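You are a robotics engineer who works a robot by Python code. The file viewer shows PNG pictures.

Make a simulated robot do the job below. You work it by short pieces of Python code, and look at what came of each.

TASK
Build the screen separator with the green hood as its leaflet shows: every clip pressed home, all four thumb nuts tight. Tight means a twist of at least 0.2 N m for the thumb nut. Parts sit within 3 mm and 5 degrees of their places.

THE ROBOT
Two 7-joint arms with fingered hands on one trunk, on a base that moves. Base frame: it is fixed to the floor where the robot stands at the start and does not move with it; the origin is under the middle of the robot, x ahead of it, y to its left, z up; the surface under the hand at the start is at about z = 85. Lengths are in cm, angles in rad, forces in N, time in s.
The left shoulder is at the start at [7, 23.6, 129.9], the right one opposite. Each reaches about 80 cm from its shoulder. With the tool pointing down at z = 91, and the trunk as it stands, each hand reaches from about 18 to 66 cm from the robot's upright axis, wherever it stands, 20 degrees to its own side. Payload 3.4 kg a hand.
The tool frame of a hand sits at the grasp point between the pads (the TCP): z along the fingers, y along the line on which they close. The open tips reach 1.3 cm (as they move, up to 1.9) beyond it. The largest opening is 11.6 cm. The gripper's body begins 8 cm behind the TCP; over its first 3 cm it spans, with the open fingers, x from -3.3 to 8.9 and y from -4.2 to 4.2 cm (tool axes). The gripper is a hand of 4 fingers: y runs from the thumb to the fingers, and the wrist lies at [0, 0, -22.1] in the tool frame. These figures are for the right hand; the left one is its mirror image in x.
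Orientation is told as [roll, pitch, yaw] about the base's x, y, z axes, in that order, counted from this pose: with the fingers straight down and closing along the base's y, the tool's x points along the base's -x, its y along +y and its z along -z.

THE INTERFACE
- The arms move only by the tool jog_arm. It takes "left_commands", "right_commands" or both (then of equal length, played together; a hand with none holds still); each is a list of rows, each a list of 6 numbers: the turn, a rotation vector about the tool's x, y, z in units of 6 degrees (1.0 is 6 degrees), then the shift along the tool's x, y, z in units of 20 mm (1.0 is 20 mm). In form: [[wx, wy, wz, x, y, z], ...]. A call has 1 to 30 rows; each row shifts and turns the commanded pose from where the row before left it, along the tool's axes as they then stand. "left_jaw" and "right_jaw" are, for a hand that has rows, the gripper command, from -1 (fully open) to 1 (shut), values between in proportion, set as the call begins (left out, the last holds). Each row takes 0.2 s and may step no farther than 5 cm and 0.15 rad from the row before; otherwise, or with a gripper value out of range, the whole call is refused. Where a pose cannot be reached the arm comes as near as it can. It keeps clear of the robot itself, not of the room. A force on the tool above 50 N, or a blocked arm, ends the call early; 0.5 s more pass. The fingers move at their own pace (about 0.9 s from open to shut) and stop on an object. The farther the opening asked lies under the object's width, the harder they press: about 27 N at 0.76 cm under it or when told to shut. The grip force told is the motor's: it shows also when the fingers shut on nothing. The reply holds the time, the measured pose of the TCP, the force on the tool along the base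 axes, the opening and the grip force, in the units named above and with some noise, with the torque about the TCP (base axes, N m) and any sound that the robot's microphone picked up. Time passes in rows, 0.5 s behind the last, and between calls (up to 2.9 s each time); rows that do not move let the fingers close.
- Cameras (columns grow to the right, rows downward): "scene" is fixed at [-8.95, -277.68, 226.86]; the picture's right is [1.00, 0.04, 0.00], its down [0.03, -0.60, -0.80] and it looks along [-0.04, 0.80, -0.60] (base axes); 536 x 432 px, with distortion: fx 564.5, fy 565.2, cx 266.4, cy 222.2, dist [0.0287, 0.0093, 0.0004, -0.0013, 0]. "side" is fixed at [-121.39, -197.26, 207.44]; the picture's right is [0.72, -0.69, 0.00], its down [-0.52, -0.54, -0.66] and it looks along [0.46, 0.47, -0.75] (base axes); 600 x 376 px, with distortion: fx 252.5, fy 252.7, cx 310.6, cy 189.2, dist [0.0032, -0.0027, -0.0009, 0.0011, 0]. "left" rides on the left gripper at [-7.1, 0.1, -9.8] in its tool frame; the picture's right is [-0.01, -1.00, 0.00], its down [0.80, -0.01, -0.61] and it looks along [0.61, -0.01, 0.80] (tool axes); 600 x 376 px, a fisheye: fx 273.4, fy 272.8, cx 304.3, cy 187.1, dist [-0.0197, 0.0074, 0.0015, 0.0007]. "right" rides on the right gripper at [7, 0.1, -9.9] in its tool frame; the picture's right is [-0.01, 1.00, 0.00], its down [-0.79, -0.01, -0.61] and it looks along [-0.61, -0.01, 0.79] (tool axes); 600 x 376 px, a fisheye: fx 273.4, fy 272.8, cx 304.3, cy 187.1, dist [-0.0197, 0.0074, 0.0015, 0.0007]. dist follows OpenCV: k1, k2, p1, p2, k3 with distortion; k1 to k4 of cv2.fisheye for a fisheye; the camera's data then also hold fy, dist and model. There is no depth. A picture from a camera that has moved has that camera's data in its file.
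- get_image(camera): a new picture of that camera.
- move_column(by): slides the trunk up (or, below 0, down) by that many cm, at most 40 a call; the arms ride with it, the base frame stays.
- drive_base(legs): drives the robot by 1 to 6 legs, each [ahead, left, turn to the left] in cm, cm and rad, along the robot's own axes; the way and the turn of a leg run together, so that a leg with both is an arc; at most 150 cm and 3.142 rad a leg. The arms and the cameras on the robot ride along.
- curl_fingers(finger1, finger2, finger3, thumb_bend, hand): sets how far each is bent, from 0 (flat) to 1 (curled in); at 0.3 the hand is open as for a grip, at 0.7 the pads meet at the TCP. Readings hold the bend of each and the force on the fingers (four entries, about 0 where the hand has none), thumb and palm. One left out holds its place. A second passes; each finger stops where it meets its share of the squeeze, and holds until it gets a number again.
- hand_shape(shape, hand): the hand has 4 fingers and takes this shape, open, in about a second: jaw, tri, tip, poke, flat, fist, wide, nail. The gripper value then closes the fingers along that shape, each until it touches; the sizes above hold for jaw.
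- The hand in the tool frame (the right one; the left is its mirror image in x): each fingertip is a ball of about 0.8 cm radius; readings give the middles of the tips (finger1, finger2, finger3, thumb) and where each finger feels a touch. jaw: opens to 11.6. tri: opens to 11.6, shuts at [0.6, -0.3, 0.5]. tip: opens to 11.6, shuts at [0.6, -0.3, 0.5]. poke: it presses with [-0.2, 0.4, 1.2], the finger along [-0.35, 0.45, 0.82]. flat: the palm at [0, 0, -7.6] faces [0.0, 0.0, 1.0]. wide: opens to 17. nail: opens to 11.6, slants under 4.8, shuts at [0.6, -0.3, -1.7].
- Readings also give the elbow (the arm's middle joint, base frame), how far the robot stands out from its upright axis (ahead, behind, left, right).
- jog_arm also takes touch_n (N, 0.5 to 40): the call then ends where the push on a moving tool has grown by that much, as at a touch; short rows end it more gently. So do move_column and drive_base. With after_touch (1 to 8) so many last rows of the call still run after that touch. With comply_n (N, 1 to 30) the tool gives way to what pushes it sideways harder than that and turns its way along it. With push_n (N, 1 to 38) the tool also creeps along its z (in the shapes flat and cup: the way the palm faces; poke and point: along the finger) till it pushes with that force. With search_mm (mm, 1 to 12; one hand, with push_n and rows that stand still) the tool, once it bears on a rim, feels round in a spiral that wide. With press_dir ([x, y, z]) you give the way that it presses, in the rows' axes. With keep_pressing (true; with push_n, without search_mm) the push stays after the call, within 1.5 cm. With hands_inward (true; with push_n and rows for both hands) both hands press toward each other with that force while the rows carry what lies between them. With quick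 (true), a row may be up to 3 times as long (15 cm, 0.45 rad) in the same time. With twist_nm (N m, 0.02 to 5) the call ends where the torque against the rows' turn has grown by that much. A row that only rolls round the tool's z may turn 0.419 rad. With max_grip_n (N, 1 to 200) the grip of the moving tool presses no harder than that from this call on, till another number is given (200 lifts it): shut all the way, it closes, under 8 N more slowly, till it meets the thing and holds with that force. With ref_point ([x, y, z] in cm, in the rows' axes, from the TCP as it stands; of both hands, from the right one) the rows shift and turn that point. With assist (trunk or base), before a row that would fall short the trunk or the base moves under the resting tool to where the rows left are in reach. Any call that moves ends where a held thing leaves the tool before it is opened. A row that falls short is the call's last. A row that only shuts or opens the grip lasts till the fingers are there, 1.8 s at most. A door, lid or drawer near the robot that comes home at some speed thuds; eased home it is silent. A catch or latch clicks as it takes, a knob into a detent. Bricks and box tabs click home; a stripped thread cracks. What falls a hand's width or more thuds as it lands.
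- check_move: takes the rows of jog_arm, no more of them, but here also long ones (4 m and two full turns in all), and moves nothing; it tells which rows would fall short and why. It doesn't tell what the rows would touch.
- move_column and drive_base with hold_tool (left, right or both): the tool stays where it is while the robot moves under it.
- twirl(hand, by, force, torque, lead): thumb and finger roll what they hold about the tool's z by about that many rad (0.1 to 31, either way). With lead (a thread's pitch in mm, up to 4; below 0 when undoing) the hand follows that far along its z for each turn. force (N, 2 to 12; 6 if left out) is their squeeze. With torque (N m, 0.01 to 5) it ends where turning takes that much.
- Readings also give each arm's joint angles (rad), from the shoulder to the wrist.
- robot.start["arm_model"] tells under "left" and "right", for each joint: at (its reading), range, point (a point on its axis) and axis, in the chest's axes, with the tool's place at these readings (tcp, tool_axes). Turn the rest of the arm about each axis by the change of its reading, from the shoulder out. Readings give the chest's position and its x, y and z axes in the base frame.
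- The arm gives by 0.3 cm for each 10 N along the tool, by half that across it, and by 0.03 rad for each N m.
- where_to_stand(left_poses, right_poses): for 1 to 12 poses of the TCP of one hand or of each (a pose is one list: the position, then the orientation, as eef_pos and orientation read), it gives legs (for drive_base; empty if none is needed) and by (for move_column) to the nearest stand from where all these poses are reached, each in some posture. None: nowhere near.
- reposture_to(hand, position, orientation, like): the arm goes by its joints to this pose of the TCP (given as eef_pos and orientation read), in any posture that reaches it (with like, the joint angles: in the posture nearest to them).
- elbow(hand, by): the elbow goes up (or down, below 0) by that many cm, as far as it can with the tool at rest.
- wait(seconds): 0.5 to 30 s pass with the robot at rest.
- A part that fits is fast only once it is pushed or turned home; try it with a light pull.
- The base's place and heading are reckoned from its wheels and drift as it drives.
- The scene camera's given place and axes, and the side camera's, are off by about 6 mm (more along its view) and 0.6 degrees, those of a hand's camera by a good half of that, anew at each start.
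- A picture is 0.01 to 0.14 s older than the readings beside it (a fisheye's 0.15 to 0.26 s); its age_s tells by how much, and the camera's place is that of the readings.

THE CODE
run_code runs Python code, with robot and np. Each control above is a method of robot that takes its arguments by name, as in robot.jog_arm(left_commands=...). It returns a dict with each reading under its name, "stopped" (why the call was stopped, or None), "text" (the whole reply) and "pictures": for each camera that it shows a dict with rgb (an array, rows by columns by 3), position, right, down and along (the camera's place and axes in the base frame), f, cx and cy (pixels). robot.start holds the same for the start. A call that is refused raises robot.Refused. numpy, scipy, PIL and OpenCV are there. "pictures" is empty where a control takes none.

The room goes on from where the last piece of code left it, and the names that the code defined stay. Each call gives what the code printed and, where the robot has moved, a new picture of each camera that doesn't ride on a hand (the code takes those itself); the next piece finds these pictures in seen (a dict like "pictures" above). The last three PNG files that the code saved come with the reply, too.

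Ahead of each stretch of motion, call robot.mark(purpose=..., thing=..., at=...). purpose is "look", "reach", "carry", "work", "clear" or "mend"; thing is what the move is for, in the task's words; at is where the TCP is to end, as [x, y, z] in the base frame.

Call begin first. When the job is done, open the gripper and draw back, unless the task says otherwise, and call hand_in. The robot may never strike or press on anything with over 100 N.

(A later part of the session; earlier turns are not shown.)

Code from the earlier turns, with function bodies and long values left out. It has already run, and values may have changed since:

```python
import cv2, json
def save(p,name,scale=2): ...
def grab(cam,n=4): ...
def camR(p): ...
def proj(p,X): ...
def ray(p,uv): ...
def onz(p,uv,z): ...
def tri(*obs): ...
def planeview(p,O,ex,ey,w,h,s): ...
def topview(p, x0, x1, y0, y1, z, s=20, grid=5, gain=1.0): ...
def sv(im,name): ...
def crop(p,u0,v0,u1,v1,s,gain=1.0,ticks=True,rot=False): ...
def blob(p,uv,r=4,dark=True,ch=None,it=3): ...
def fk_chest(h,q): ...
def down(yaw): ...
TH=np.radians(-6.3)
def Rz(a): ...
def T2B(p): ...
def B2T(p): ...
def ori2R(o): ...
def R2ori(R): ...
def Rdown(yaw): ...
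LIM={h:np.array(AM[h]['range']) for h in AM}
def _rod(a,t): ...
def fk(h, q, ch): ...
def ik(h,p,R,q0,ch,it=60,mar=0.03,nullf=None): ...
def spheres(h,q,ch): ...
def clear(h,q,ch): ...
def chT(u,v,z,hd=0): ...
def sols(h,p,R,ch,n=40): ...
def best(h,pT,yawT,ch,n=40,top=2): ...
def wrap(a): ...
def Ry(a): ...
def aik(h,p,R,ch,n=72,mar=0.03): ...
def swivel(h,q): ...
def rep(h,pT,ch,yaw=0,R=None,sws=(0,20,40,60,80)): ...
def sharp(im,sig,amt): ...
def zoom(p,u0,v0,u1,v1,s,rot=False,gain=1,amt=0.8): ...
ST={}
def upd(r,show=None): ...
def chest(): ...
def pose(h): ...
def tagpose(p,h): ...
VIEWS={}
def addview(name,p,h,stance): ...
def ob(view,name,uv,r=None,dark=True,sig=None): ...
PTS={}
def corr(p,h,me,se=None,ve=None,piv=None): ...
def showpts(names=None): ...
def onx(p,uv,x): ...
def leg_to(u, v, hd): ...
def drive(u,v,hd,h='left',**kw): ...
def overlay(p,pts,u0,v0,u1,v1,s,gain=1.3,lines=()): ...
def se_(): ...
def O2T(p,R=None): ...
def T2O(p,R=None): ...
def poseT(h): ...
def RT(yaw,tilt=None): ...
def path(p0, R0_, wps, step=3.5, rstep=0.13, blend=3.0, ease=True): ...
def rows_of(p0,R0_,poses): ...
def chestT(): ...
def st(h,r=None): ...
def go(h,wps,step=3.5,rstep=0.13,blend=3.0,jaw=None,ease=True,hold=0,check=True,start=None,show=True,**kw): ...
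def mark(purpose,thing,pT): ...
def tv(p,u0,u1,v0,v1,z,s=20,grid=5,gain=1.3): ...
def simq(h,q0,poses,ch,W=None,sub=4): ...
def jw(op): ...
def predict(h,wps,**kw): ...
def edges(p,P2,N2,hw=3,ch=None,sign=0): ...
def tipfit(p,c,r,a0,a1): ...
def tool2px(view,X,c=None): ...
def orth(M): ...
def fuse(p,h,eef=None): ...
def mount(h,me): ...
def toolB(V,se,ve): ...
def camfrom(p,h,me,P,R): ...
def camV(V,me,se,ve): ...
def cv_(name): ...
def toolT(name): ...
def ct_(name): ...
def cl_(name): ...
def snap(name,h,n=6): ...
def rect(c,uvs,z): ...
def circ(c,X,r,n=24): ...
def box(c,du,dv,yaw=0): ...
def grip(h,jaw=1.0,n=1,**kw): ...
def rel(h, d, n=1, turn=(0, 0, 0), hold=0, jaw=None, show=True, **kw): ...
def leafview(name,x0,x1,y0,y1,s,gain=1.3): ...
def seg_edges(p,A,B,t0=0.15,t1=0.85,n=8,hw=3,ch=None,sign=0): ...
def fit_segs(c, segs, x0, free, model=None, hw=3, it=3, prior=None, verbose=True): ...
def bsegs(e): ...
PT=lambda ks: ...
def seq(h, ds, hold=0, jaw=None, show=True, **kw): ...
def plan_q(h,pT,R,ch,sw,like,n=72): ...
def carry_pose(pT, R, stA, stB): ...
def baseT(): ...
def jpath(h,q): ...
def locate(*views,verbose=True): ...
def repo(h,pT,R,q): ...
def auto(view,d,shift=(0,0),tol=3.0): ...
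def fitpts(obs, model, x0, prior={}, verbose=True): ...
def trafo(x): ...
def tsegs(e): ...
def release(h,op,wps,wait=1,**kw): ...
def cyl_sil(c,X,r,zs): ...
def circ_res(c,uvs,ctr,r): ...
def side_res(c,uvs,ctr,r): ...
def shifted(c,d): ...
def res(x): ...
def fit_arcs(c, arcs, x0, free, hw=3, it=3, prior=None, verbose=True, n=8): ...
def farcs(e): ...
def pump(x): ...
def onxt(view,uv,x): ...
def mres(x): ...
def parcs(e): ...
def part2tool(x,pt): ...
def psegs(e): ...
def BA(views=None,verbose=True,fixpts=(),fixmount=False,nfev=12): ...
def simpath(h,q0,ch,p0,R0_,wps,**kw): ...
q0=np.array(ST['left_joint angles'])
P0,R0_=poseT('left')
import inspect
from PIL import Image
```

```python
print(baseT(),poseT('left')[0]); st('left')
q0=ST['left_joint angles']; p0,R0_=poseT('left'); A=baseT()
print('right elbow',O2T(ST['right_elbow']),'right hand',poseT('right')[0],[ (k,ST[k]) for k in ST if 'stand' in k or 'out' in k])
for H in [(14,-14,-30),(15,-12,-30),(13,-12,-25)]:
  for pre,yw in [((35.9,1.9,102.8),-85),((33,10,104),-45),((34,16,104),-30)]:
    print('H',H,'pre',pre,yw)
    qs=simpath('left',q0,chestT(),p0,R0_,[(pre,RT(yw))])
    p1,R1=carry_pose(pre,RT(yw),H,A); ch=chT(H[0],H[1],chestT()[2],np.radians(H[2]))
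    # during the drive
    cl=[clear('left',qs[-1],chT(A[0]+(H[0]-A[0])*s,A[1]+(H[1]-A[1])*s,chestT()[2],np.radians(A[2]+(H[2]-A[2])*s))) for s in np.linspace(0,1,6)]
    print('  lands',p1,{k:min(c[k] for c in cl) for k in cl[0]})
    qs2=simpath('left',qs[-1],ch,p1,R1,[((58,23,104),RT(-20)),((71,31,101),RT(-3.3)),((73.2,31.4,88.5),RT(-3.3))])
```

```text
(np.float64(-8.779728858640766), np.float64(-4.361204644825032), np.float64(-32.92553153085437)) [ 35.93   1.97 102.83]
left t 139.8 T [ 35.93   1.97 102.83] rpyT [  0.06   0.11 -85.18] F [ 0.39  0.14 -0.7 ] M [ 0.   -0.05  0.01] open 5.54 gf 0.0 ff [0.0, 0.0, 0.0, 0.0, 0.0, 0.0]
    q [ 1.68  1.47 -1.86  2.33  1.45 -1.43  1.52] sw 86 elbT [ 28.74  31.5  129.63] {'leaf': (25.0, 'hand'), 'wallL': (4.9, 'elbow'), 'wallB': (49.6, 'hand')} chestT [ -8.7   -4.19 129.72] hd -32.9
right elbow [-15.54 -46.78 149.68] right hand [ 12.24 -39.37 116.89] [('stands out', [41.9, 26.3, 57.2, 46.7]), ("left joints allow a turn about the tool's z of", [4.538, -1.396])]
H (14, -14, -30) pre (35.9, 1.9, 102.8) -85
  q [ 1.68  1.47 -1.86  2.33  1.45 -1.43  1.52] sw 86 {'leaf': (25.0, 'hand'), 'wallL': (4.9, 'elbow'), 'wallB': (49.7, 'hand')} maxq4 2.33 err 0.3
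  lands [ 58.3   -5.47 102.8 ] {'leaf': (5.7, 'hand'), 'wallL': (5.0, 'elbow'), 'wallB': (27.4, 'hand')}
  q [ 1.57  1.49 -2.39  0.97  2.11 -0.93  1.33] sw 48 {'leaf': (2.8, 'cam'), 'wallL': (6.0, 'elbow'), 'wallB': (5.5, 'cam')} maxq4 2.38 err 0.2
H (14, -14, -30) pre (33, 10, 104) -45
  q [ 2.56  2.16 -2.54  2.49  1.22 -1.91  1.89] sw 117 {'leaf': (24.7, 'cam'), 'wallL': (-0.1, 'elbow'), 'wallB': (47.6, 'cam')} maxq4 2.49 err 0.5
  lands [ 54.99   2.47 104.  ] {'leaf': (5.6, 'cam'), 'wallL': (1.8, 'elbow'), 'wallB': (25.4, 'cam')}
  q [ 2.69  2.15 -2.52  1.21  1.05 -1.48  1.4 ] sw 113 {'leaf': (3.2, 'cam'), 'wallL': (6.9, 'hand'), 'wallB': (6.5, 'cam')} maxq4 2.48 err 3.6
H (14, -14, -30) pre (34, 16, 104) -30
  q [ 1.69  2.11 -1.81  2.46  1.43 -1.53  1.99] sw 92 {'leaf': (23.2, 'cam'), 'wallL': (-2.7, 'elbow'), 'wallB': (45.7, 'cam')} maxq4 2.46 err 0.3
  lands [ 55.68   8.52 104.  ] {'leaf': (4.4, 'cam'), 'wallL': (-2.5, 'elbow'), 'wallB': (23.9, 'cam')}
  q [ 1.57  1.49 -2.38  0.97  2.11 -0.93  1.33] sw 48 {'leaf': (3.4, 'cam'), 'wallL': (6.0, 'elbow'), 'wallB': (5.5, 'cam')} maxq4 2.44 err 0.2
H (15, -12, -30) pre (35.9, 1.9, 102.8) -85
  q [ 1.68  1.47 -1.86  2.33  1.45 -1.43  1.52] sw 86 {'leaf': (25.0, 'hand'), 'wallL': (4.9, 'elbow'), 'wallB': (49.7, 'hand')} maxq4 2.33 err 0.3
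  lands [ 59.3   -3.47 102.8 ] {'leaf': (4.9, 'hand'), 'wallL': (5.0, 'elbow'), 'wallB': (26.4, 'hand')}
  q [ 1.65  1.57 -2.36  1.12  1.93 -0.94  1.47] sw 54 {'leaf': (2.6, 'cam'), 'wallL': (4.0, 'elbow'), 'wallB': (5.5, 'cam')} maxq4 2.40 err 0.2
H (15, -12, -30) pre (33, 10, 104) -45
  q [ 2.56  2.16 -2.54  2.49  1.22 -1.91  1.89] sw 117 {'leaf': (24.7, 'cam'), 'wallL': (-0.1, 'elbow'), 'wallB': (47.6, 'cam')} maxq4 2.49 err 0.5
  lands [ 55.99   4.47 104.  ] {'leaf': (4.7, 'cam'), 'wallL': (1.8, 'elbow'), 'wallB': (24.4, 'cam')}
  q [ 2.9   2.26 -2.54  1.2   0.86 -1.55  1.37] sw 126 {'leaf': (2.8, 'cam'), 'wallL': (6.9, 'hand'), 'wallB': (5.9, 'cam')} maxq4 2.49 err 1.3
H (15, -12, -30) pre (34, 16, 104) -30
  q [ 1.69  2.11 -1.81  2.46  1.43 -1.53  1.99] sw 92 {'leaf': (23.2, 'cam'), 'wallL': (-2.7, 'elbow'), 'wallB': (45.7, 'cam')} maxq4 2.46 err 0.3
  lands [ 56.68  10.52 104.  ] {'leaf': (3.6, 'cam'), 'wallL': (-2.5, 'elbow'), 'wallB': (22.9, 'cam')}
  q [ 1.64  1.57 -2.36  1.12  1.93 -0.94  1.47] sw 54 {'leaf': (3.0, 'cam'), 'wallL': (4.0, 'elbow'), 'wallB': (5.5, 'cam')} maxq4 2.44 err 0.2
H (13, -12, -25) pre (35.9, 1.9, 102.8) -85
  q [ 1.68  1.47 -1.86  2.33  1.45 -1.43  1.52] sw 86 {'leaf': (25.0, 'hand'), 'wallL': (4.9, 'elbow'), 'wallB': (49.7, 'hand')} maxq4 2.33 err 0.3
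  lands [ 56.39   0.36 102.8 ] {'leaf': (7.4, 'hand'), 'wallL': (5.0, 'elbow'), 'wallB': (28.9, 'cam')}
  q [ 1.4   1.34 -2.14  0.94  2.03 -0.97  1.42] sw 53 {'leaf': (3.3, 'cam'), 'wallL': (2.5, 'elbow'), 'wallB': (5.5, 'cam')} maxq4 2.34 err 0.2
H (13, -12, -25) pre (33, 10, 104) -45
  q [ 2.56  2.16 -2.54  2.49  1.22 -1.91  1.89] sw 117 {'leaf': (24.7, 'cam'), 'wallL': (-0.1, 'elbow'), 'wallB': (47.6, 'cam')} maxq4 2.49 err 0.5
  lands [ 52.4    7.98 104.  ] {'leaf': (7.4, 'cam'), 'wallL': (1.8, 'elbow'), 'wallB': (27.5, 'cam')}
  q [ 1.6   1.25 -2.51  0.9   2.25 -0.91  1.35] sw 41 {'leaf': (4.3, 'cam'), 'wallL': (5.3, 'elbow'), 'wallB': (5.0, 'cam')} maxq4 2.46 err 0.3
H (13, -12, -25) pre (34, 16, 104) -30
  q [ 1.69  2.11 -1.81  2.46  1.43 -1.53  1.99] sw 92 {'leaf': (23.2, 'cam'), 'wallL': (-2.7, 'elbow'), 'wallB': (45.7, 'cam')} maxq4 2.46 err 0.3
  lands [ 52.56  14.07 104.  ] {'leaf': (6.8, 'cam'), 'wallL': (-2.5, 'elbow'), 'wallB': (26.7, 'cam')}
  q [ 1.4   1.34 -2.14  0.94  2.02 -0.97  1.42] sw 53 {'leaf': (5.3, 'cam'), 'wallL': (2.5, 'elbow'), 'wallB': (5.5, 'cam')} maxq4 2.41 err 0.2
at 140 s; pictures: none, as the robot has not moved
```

```python
FING={'left':(3.6,7.0),'right':(6.6,7.0)}   # tip y, knuckle y
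_sph0=globals().get('_sph0',spheres)
def spheres(h,q,ch):
    out=_sph0(h,q,ch); t,T,_,_=fk(h,q,ch); ty,ky=FING[h]
    for sx in(-1.9,1.9):
        for sy in(-1,1):
            out.append((t+T@[sx,sy*ty,0.5],0.8,'tip')); out.append((t+T@[sx,sy*(ky-1.0),-4.0],1.3,'knuckle')); out.append((t+T@[sx,sy*4,-8.0],1.5,'knuckle'))
    return out
for H in [(14,-14,-30),(13,-13,-29)]:
  for pre,yw in [((35,0,107),-60),((35,0,108),-40),((34,-2,107),-40)]:
    print('H',H,'pre',pre,yw); FING['left']=(3.6,7)
    qs=simpath('left',q0,chestT(),p0,R0_,[(pre,RT(yw))])
    p1,R1=carry_pose(pre,RT(yw),H,A); ch=chT(H[0],H[1],chestT()[2],np.radians(H[2]))
    cl=[clear('left',qs[-1],chT(A[0]+(H[0]-A[0])*s,A[1]+(H[1]-A[1])*s,chestT()[2],np.radians(A[2]+(H[2]-A[2])*s))) for s in np.linspace(0,1,6)]
    print('  lands',p1,{k:min(c[k] for c in cl) for k in cl[0]})
    qs2=simpath('left',qs[-1],ch,p1,R1,[((57,24,106),RT(-20)),((72,31,101),RT(-3.3))])
    FING['left']=(9.5,10)
    qs3=simpath('left',qs2[-1],ch,(72,31,101),RT(-3.3),[((73.2,31.4,95),RT(-3.3)),((73.2,31.4,88.5),RT(-3.3))])
FING['left']=(3.6,7)
```

```text
H (14, -14, -30) pre (35, 0, 107) -60
  q [ 1.76  1.41 -1.79  2.35  1.57 -1.53  2.03] sw 88 {'leaf': (20.1, 'knuckle'), 'wallL': (5.0, 'elbow'), 'wallB': (46.7, 'knuckle')} maxq4 2.35 err 0.3
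  lands [ 57.5   -7.41 107.  ] {'leaf': (3.4, 'tip'), 'wallL': (6.2, 'elbow'), 'wallB': (25.0, 'cam')}
  q [ 1.8   1.82 -1.94  1.3   1.55 -1.42  1.52] sw 86 {'leaf': (3.4, 'tip'), 'wallL': (4.5, 'knuckle'), 'wallB': (6.7, 'cam')} maxq4 2.43 err 0.2
  q [ 1.58  1.49 -2.4   0.97  2.11 -0.93  1.33] sw 47 {'leaf': (10.2, 'knuckle'), 'wallL': (1.1, 'knuckle'), 'wallB': (5.5, 'cam')} maxq4 1.26 err 0.2
H (14, -14, -30) pre (35, 0, 108) -40
  q [ 1.78  1.41 -1.77  2.35  1.6  -1.55  2.38] sw 88 {'leaf': (20.0, 'knuckle'), 'wallL': (4.9, 'elbow'), 'wallB': (45.6, 'cam')} maxq4 2.35 err 0.3
  lands [ 57.5   -7.41 108.  ] {'leaf': (4.2, 'tip'), 'wallL': (6.2, 'elbow'), 'wallB': (22.9, 'cam')}
  q [ 1.81  1.82 -1.94  1.3   1.55 -1.42  1.52] sw 86 {'leaf': (4.2, 'tip'), 'wallL': (4.5, 'knuckle'), 'wallB': (6.7, 'cam')} maxq4 2.43 err 0.2
  q [ 1.59  1.49 -2.4   0.97  2.11 -0.93  1.33] sw 47 {'leaf': (10.2, 'knuckle'), 'wallL': (1.1, 'knuckle'), 'wallB': (5.5, 'cam')} maxq4 1.26 err 0.2
H (14, -14, -30) pre (34, -2, 107) -40
  q [ 1.75  1.33 -1.78  2.35  1.58 -1.51  2.46] sw 87 {'leaf': (20.0, 'knuckle'), 'wallL': (5.0, 'elbow'), 'wallB': (46.6, 'cam')} maxq4 2.35 err 0.3
  lands [ 56.6   -9.46 107.  ] {'leaf': (4.5, 'tip'), 'wallL': (8.0, 'elbow'), 'wallB': (23.8, 'cam')}
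  q [ 1.8   1.82 -1.93  1.3   1.56 -1.42  1.52] sw 86 {'leaf': (4.3, 'tip'), 'wallL': (4.5, 'knuckle'), 'wallB': (6.7, 'cam')} maxq4 2.45 err 0.2
  q [ 1.57  1.49 -2.39  0.97  2.11 -0.93  1.33] sw 48 {'leaf': (10.2, 'knuckle'), 'wallL': (1.1, 'knuckle'), 'wallB': (5.5, 'cam')} maxq4 1.26 err 0.2
H (13, -13, -29) pre (35, 0, 107) -60
  q [ 1.76  1.41 -1.79  2.35  1.57 -1.53  2.03] sw 88 {'leaf': (20.1, 'knuckle'), 'wallL': (5.0, 'elbow'), 'wallB': (46.7, 'knuckle')} maxq4 2.35 err 0.3
  lands [ 56.38  -5.65 107.  ] {'leaf': (4.4, 'tip'), 'wallL': (6.2, 'elbow'), 'wallB': (26.0, 'cam')}
  q [ 1.79  1.75 -1.95  1.27  1.58 -1.4   1.55] sw 84 {'leaf': (4.2, 'tip'), 'wallL': (4.5, 'knuckle'), 'wallB': (6.7, 'cam')} maxq4 2.41 err 0.2
  q [ 1.49  1.43 -2.29  0.94  2.11 -0.94  1.35] sw 48 {'leaf': (10.2, 'knuckle'), 'wallL': (1.1, 'knuckle'), 'wallB': (5.5, 'cam')} maxq4 1.24 err 0.2
H (13, -13, -29) pre (35, 0, 108) -40
  q [ 1.78  1.41 -1.77  2.35  1.6  -1.55  2.38] sw 88 {'leaf': (20.0, 'knuckle'), 'wallL': (4.9, 'elbow'), 'wallB': (45.6, 'cam')} maxq4 2.35 err 0.3
  lands [ 56.38  -5.65 108.  ] {'leaf': (5.2, 'tip'), 'wallL': (6.2, 'elbow'), 'wallB': (23.9, 'cam')}
  q [ 1.79  1.75 -1.95  1.27  1.58 -1.4   1.55] sw 84 {'leaf': (4.7, 'tip'), 'wallL': (4.5, 'knuckle'), 'wallB': (6.7, 'cam')} maxq4 2.41 err 0.2
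  q [ 1.49  1.43 -2.3   0.94  2.12 -0.94  1.35] sw 48 {'leaf': (10.2, 'knuckle'), 'wallL': (1.1, 'knuckle'), 'wallB': (5.5, 'cam')} maxq4 1.24 err 0.2
H (13, -13, -29) pre (34, -2, 107) -40
  q [ 1.75  1.33 -1.78  2.35  1.58 -1.51  2.46] sw 87 {'leaf': (20.0, 'knuckle'), 'wallL': (5.0, 'elbow'), 'wallB': (46.6, 'cam')} maxq4 2.35 err 0.3
  lands [ 55.52  -7.72 107.  ] {'leaf': (5.5, 'tip'), 'wallL': (8.0, 'elbow'), 'wallB': (24.8, 'cam')}
  q [ 1.78  1.75 -1.94  1.27  1.59 -1.4   1.55] sw 84 {'leaf': (4.8, 'tip'), 'wallL': (4.5, 'knuckle'), 'wallB': (6.7, 'cam')} maxq4 2.43 err 0.2
  q [ 1.48  1.43 -2.28  0.94  2.11 -0.94  1.35] sw 48 {'leaf': (10.2, 'knuckle'), 'wallL': (1.1, 'knuckle'), 'wallB': (5.5, 'cam')} maxq4 1.24 err 0.2
at 140 s; pictures: none, as the robot has not moved
```

```python
mark('reach','green hood',(72,31,101))
go('left',[((35,0,108),RT(-45))],rstep=0.14)
H=(13.5,-13.5,-30)
drive(*H)
p=snap('L42','left'); print(baseT())
sv(overlay(cv_('L42'),PTS,0,0,600,376,2),'a.png')
```

```text
left t 141.6 T [ 35.11   0.1  107.79] rpyT [ -0.29   0.17 -44.9 ] F [-0.06 -0.41  0.4 ] M [ 0.   -0.02  0.02] open 5.54 gf 0.0 ff [0.0, 0.0, 0.0, 0.0, 0.1, 0.0]
    q [ 1.84  1.41 -1.84  2.35  1.6  -1.54  2.29] sw 88 elbT [ 30.09  30.46 130.98] {'leaf': (23.3, 'tip'), 'wallL': (6.1, 'elbow'), 'wallB': (46.1, 'cam')} chestT [ -8.68  -4.21 129.71] hd -32.9
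     ["left joints allow a turn about the tool's z of: [5.236, -0.698]"]
leg [23.78  3.83  0.05]
left t 144.4 T [ 37.63  -0.73 107.87] rpyT [ -0.17   0.06 -44.61] F [-0.34 -0.64 -0.4 ] M [-0.01  0.02 -0.04] open 5.54 gf 0.1 ff [0.0, 0.0, 0.1, 0.0, 0.0, 0.1]
    q [ 1.84  1.41 -1.84  2.34  1.6  -1.54  2.29] sw 88 elbT [ 32.12  29.39 131.02] {'leaf': (21.3, 'tip'), 'wallL': (6.8, 'elbow'), 'wallB': (43.6, 'cam')} chestT [ -6.31  -5.34 129.82] hd -32.3
    STOPPED: stopped in leg 1: the robot was blocked (the scanner: something stands in the base's way); the commanded pose is now the measured one
     ['stops so far: 1', "stopped in leg 1: the robot was blocked (the scanner: something stands in the base's way); the commanded pose is now the measured one"]
odo [-6.99, -5.21, -0.663] stance 10
(np.float64(-6.3899730082421025), np.float64(-5.349064440284551), np.float64(-32.29527795621047))
at 144 s; pictures: scene, side, a.png
```

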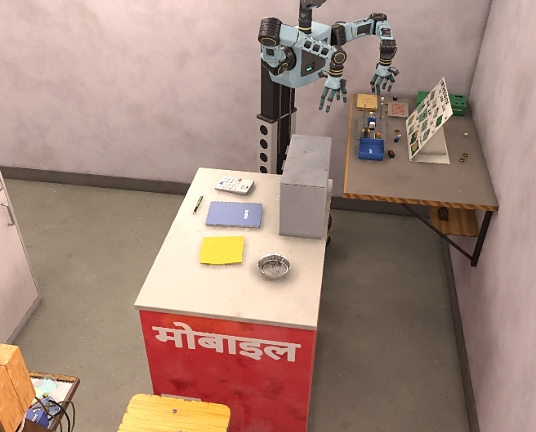

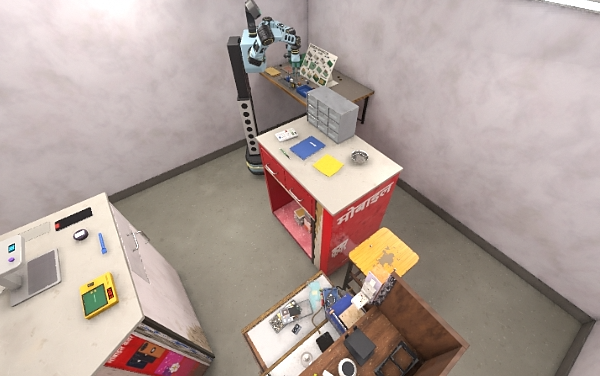

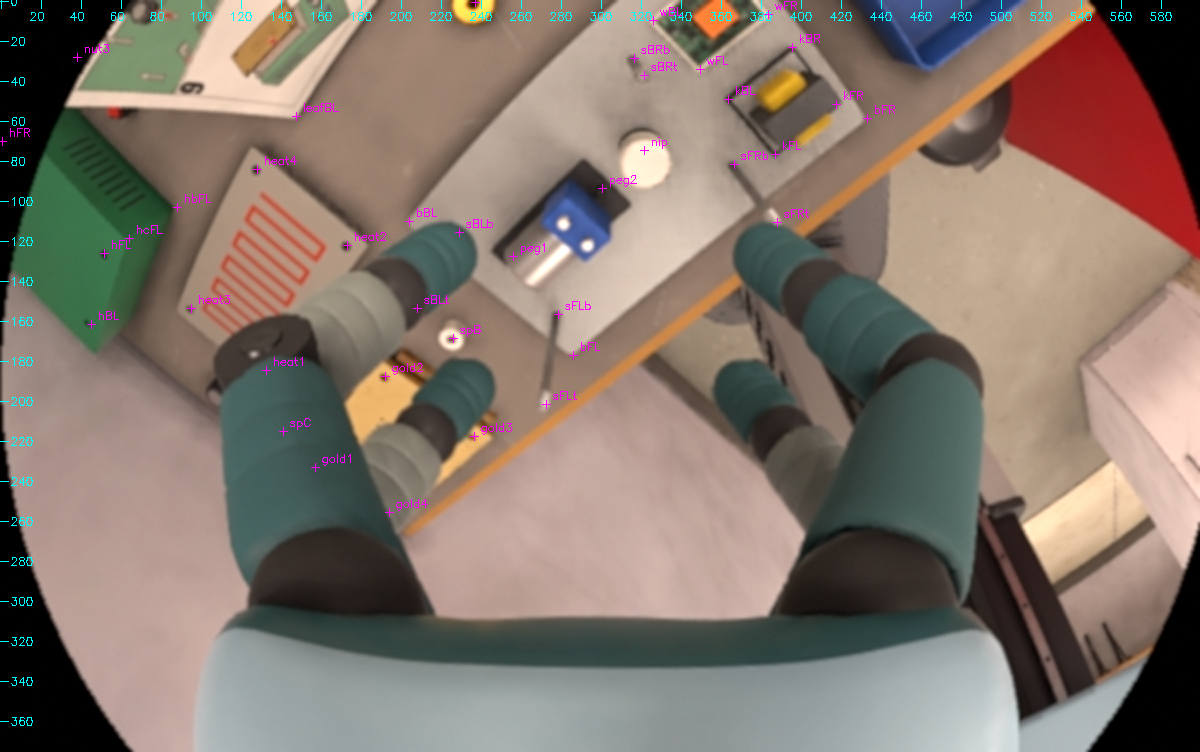

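```python
p=VIEWS['L42']['p']
sv(crop(p,380,0,600,200,5,1.6),'a.png')
c=ct_('L42')
for uv in [(482,60),(500,55),(460,70),(490,84),(440,130),(443,100),(370,162),(590,135),(505,72)]:
    print(uv,[onz(c,uv,z).round(1).tolist() for z in (0,10,20,30)])
pr=grab('right',4); sv(crop(pr,0,0,600,376,2,1.4),'b.png')
sv(crop(seen['scene'],280,150,420,300,7,1.4),'c.png')
```

```text
(482, 60) [[-26.9, -58.7, 0.0], [-21.0, -54.2, 10.0], [-15.1, -49.7, 20.0], [-9.3, -45.2, 30.0]]
(500, 55) [[-31.0, -70.2, 0.0], [-24.7, -64.7, 10.0], [-18.5, -59.2, 20.0], [-12.3, -53.7, 30.0]]
(460, 70) [[-23.8, -44.9, 0.0], [-18.2, -41.5, 10.0], [-12.6, -38.2, 20.0], [-7.0, -34.9, 30.0]]
(490, 84) [[-41.0, -56.8, 0.0], [-33.9, -52.4, 10.0], [-26.9, -48.1, 20.0], [-19.8, -43.7, 30.0]]
(440, 130) [[-44.7, -18.8, 0.0], [-37.3, -17.6, 10.0], [-29.9, -16.5, 20.0], [-22.6, -15.4, 30.0]]
(443, 100) [[-31.3, -28.7, 0.0], [-25.0, -26.7, 10.0], [-18.8, -24.7, 20.0], [-12.6, -22.8, 30.0]]
(370, 162) [[-34.5, 21.3, 0.0], [-28.0, 19.0, 10.0], [-21.5, 16.8, 20.0], [-15.0, 14.5, 30.0]]
(590, 135) [[-137.1, -131.4, 0.0], [-121.9, -120.8, 10.0], [-106.7, -110.1, 20.0], [-91.5, -99.4, 30.0]]
(505, 72) [[-40.9, -68.7, 0.0], [-33.9, -63.4, 10.0], [-26.8, -58.0, 20.0], [-19.8, -52.6, 30.0]]
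at 144 s; pictures: a.png, b.png, c.png
```

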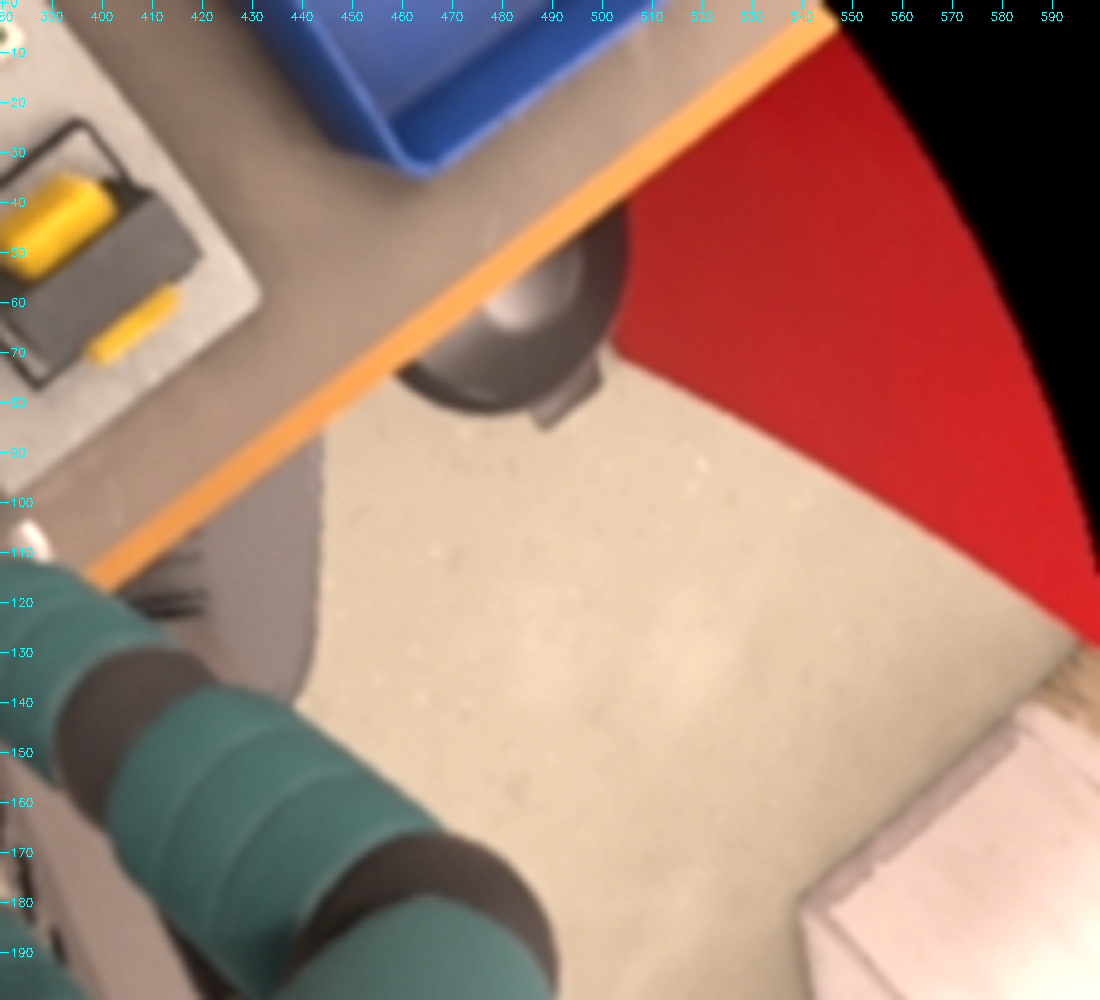

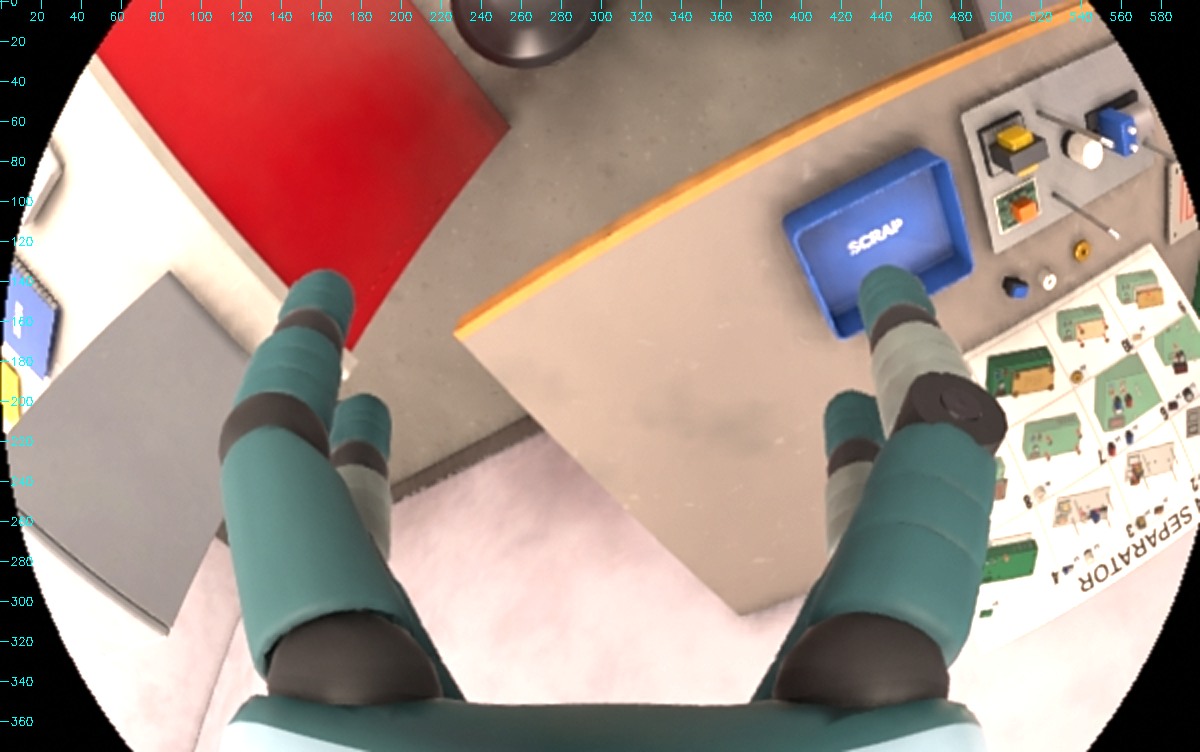

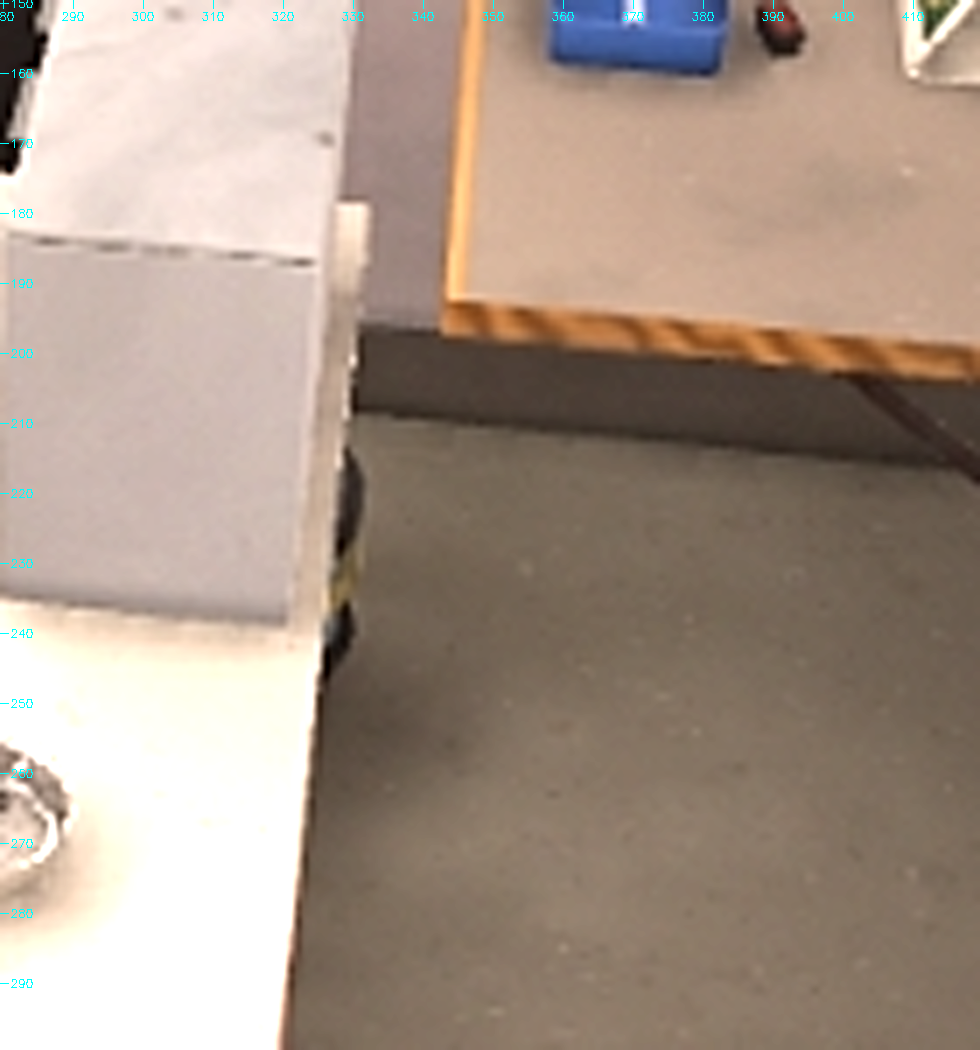

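```python
snap('R42','right')
cr=ct_('R42'); cl=ct_('L42'); print(cr['position'],cl['position'])
sv(crop(VIEWS['R42']['p'],200,0,520,100,4,1.6),'a.png')
for z in (0,28):
    imr=tv(cv_('R42'),-50,50,-90,40,z,s=5,grid=10); iml=tv(cv_('L42'),-50,50,-90,40,z,s=5,grid=10)
    sv(np.hstack([imr,iml]),'z%d.png'%z)
```

```text
[  8.9  -36.34 126.44] [ 42.36  -5.47 118.06]
at 144 s; pictures: a.png, z0.png, z28.png
```

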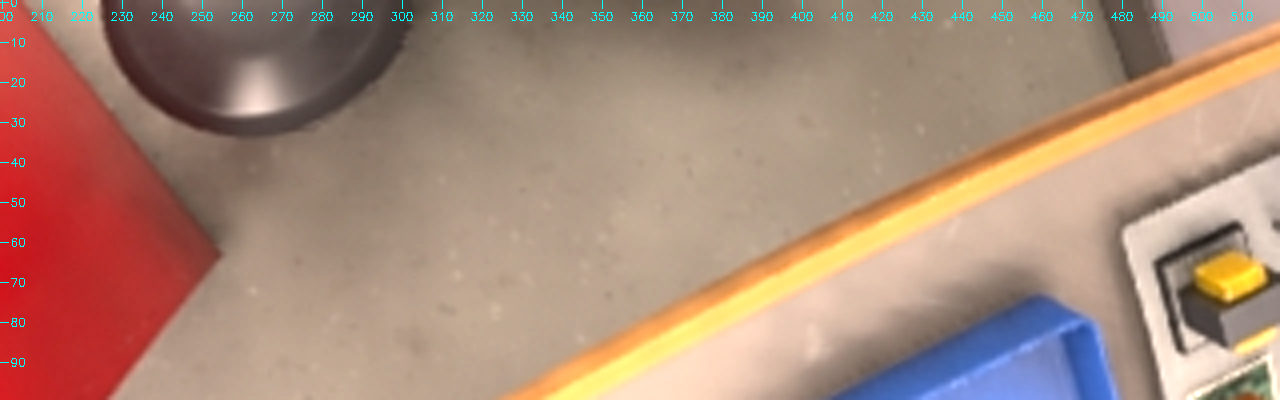

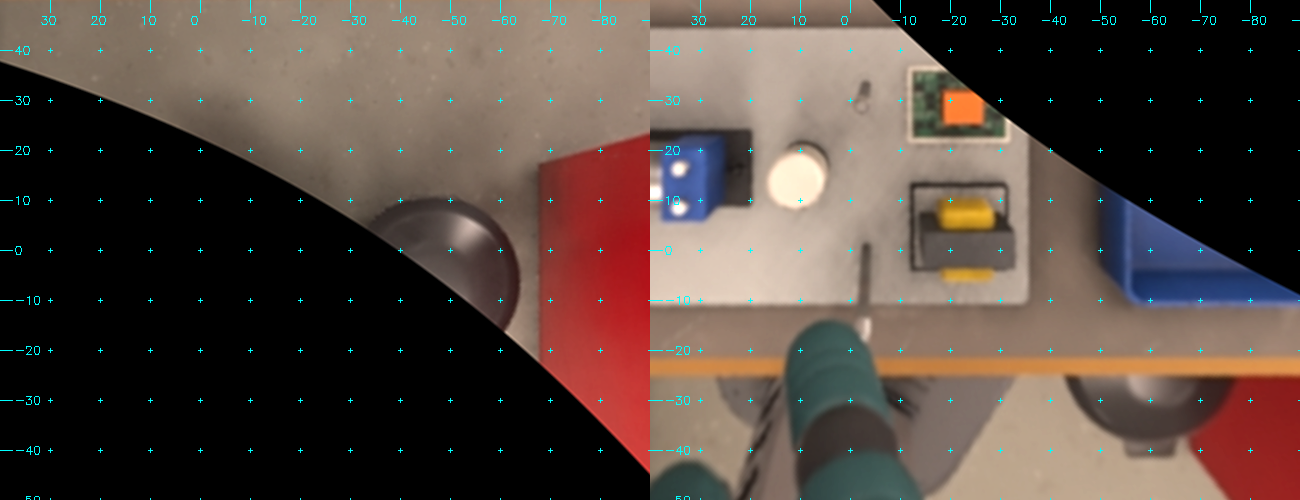

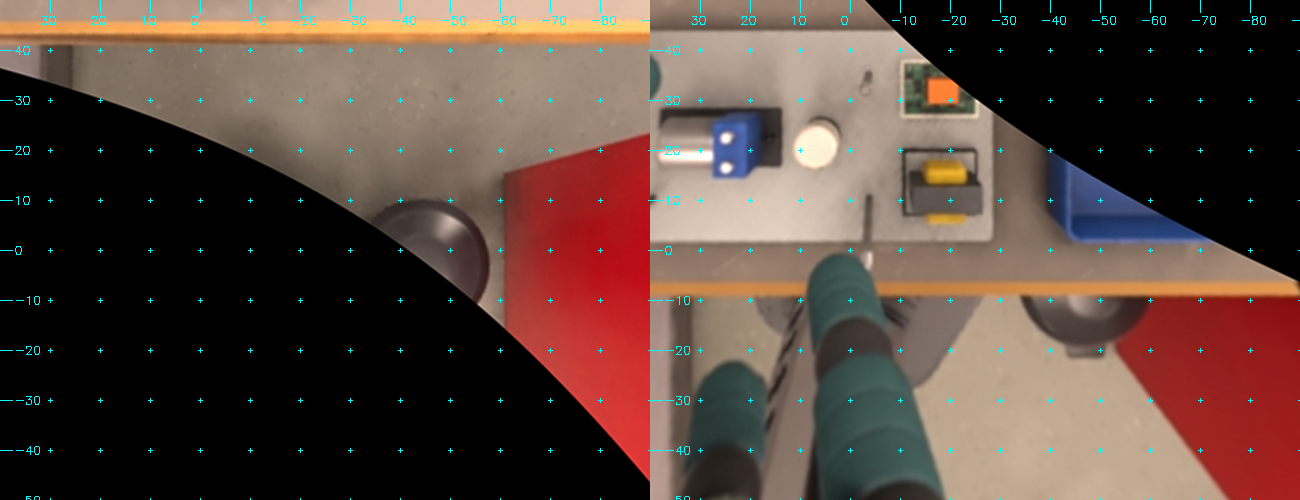

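```python
def foot(bt,a,b,w,r,z,n=6):
    pts=[]
    for (cx,cy,t0) in [(a-r,w-r,0),(-b+r,w-r,90),(-b+r,-w+r,180),(a-r,-w+r,270)]:
        for t in np.radians(np.linspace(t0,t0+90,n)): pts.append([cx+r*np.cos(t),cy+r*np.sin(t),0])
    pts.append(pts[0]); return np.array(pts)@Rz(np.radians(bt[2])).T+[bt[0],bt[1],z]
bt=baseT(); print(bt)
ims=[]
for nm,b_ in [('L42',bt),('L41',A)]:
    ims.append(overlay(ct_(nm),{},330,0,560,190,3,1.6,lines=[foot(b_,26.3,26.3,23,10,20),circ(None,(-4,-45,31),12.7)]))
sv(np.hstack(ims),'a.png')
sd=seen['side']
sv(overlay(sd,{},220,120,300,200,10,1.6,lines=[T2B(foot(bt,26.3,26.3,23,10,z)) for z in (0,20)]),'b.png')
th=[cv2.resize(VIEWS[k]['p']['rgb'],(300,188)) for k in ['L0','R0','L1','L2','R2','L3','L4','L5','L6','L7','L8','L9','L20','L25','L31','L32']]
sv(np.vstack([np.hstack(th[i*4:i*4+4]) for i in range(4)]),'c.png')
```

```text
(np.float64(-6.3899730082421025), np.float64(-5.349064440284551), np.float64(-32.29527795621047))
at 144 s; pictures: a.png, b.png, c.png
```

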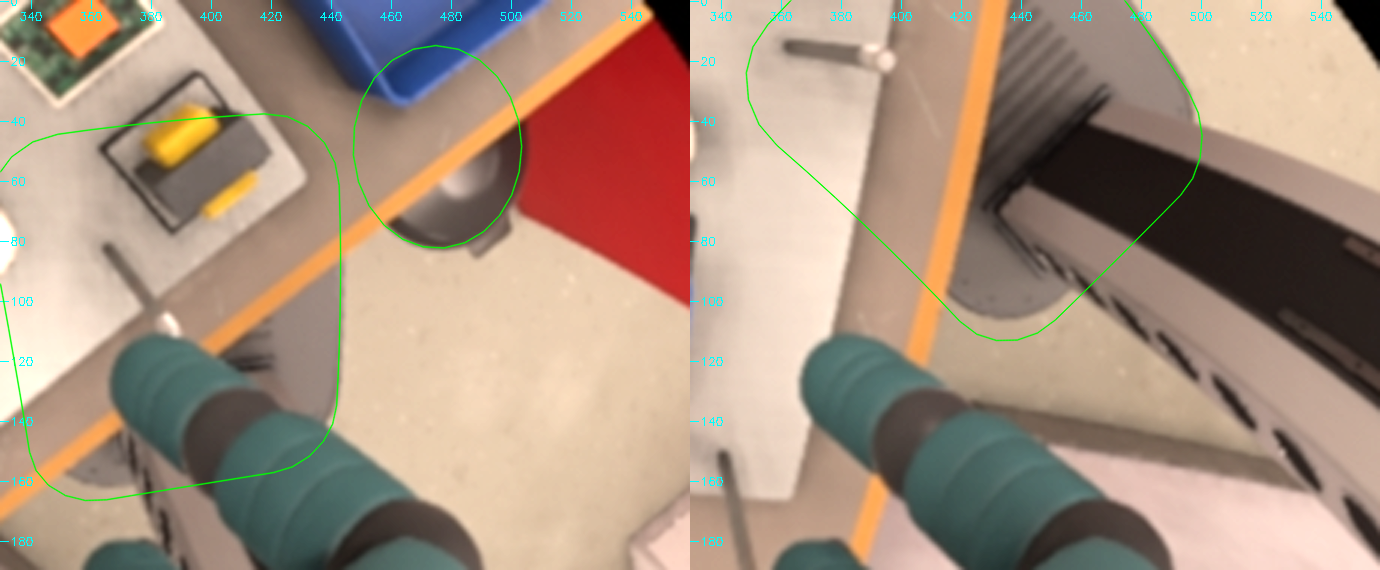

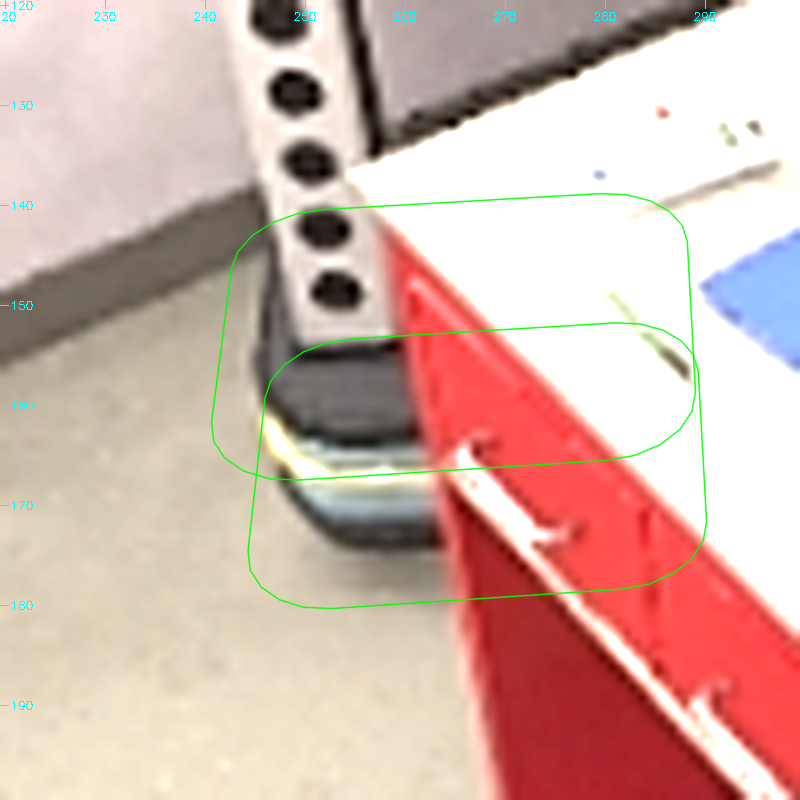

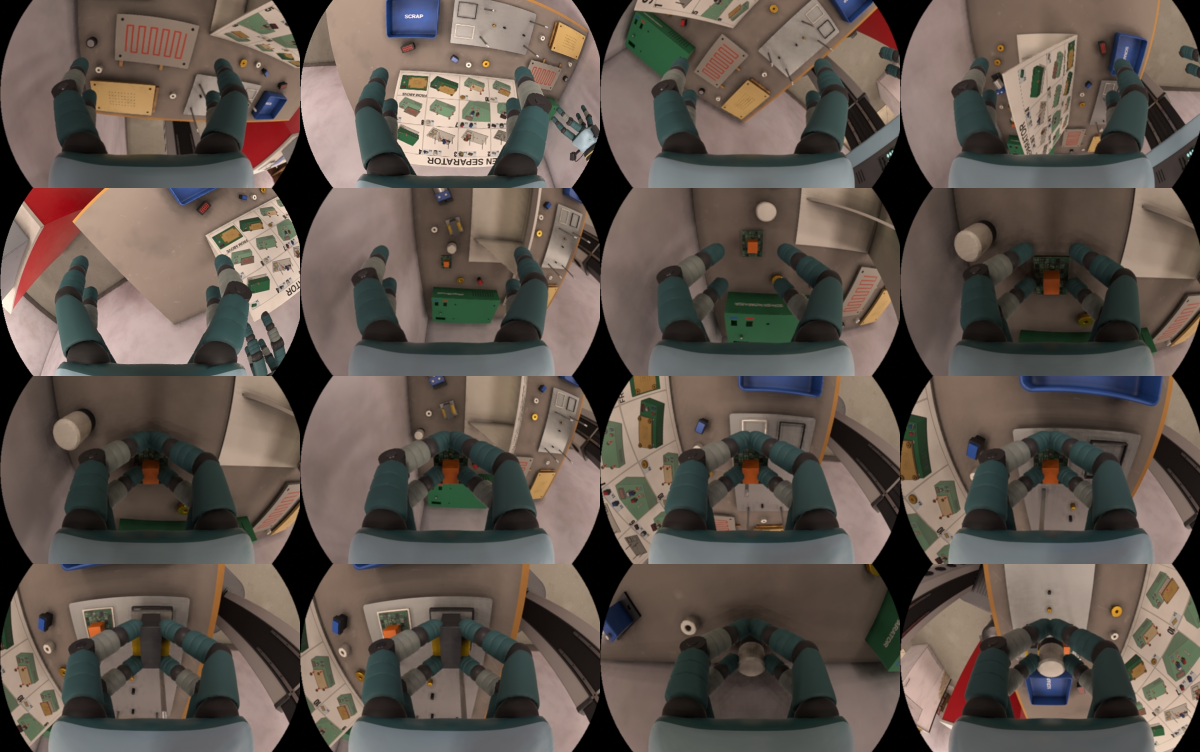

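```python
BIN=np.array([-4.3,-45.3])
def bgap(b):
    d=(Rz(-np.radians(b[2]))@np.r_[BIN-np.array(b[:2]),0])[:2]; e=np.maximum(np.abs(d)-[14,10.5],0); return np.linalg.norm(e)-12-12.7
for b in [baseT(),A,(-2,-3,-30),(15,-7,-35),(14,-8,-34),(20,-6,-35),(21,-12,-35),(-10,-12,-30),(-10,-5,-32),(-9,-4,-35),(-12,-5,-30)]: print(np.round(b,1),round(bgap(b),1))
print(LIM['left'])
A=baseT(); z=chestT()[2]
for H in [(15,-7,-35),(15,-8,-37),(13,-7,-35)]:
    ch=chT(H[0],H[1],z,np.radians(H[2])); print(H)
    for pT in [(73.2,31.4,88.5),(71.5,31,101),(70,25,103),(64,25,103)]:
        ss=aik('left',T2B(pT),Rz(TH)@RT(-3.3),ch,n=36); ss=[(round(s),q) for s,q in ss if q[0]>0 and q[2]<0]
        print('  ',pT,[(s,clear('left',q,ch)['wallL'][0]) for s,q in ss if 0<=s<=90])
```

```text
[ -6.4  -5.3 -32.3] -0.7
[ -8.8  -4.4 -32.9] -0.1
[ -2  -3 -30] 3.1
[ 15  -7 -35] 7.2
[ 14  -8 -34] 6.0
[ 20  -6 -35] 10.9
[ 21 -12 -35] 6.6
[-10 -12 -30] -7.5
[-10  -5 -32] -0.7
[ -9  -4 -35] -0.0
[-12  -5 -30] -0.5
[[-1.15  2.97]
 [-0.4   2.57]
 [-2.57  2.57]
 [ 0.03  2.51]
 [-2.86  2.86]
 [-2.01  2.01]
 [-3.    3.  ]]
(15, -7, -35)
   (73.2, 31.4, 88.5) [(50, 4.1), (50, 4.1), (60, 4.1), (60, 4.1), (70, 3.9), (70, 3.9)]
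   (71.5, 31, 101) [(30, 4.6), (30, 4.6), (40, 4.5), (40, 4.5), (50, 4.5), (50, 4.5), (60, 3.1), (60, 3.1), (70, 2.1), (70, 2.1), (80, 1.6), (80, 1.6), (90, 1.7), (90, 1.7)]
   (70, 25, 103) [(30, 10.2), (30, 10.2), (40, 7.5), (40, 7.5), (50, 5.3), (50, 5.3), (60, 3.5), (60, 3.5), (70, 2.3), (70, 2.3), (80, 1.6), (80, 1.6), (90, 1.5), (90, 1.5)]
   (64, 25, 103) [(20, 10.6), (20, 10.6), (30, 9.4), (30, 9.4), (40, 6.7), (40, 6.7), (50, 4.3), (50, 4.3), (60, 2.5), (60, 2.5), (70, 1.3), (70, 1.3), (80, 0.6), (80, 0.6), (90, 0.6), (90, 0.6)]
(15, -8, -37)
   (73.2, 31.4, 88.5) [(40, 4.1), (40, 4.2), (50, 4.1), (50, 4.1), (60, 4.1), (60, 4.1), (70, 4.1), (70, 4.1), (80, 4.1), (80, 4.1), (90, 4.1), (90, 4.1)]
   (71.5, 31, 101) [(30, 4.6), (30, 4.6), (40, 4.5), (40, 4.6), (50, 4.5), (50, 4.5), (60, 4.5), (60, 4.5), (70, 3.6), (70, 3.6), (80, 3.1), (80, 3.1), (90, 3.2), (90, 3.2)]
   (70, 25, 103) [(30, 10.6), (30, 10.6), (40, 8.7), (40, 8.7), (50, 6.6), (50, 6.6), (60, 4.9), (60, 4.9), (70, 3.7), (70, 3.7), (80, 3.0), (80, 3.0), (90, 2.9), (90, 2.9)]
   (64, 25, 103) [(20, 10.6), (20, 10.6), (30, 10.6), (30, 10.6), (40, 8.0), (40, 8.0), (50, 5.7), (50, 5.7), (60, 4.0), (60, 4.0), (70, 2.8), (70, 2.8), (80, 2.2), (80, 2.2), (90, 2.2), (90, 2.2)]
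(13, -7, -35)
   (73.2, 31.4, 88.5) [(50, 4.1), (50, 4.1), (60, 4.1), (60, 4.1)]
   (71.5, 31, 101) [(40, 4.5), (40, 4.5), (50, 4.5), (50, 4.5), (60, 3.7), (60, 3.7), (70, 2.8), (70, 2.8), (80, 2.3), (80, 2.3), (90, 2.3), (90, 2.3)]
   (70, 25, 103) [(40, 8.0), (40, 8.0), (50, 5.8), (50, 5.8), (60, 4.1), (60, 4.1), (70, 2.9), (70, 2.9), (80, 2.2), (80, 2.2), (90, 2.1), (90, 2.1)]
   (64, 25, 103) [(30, 9.6), (30, 9.6), (40, 6.9), (40, 6.9), (50, 4.6), (50, 4.6), (60, 2.8), (60, 2.8), (70, 1.5), (70, 1.5), (80, 0.8), (80, 0.8), (90, 0.8), (90, 0.8)]
at 144 s; pictures: none, as the robot has not moved
```

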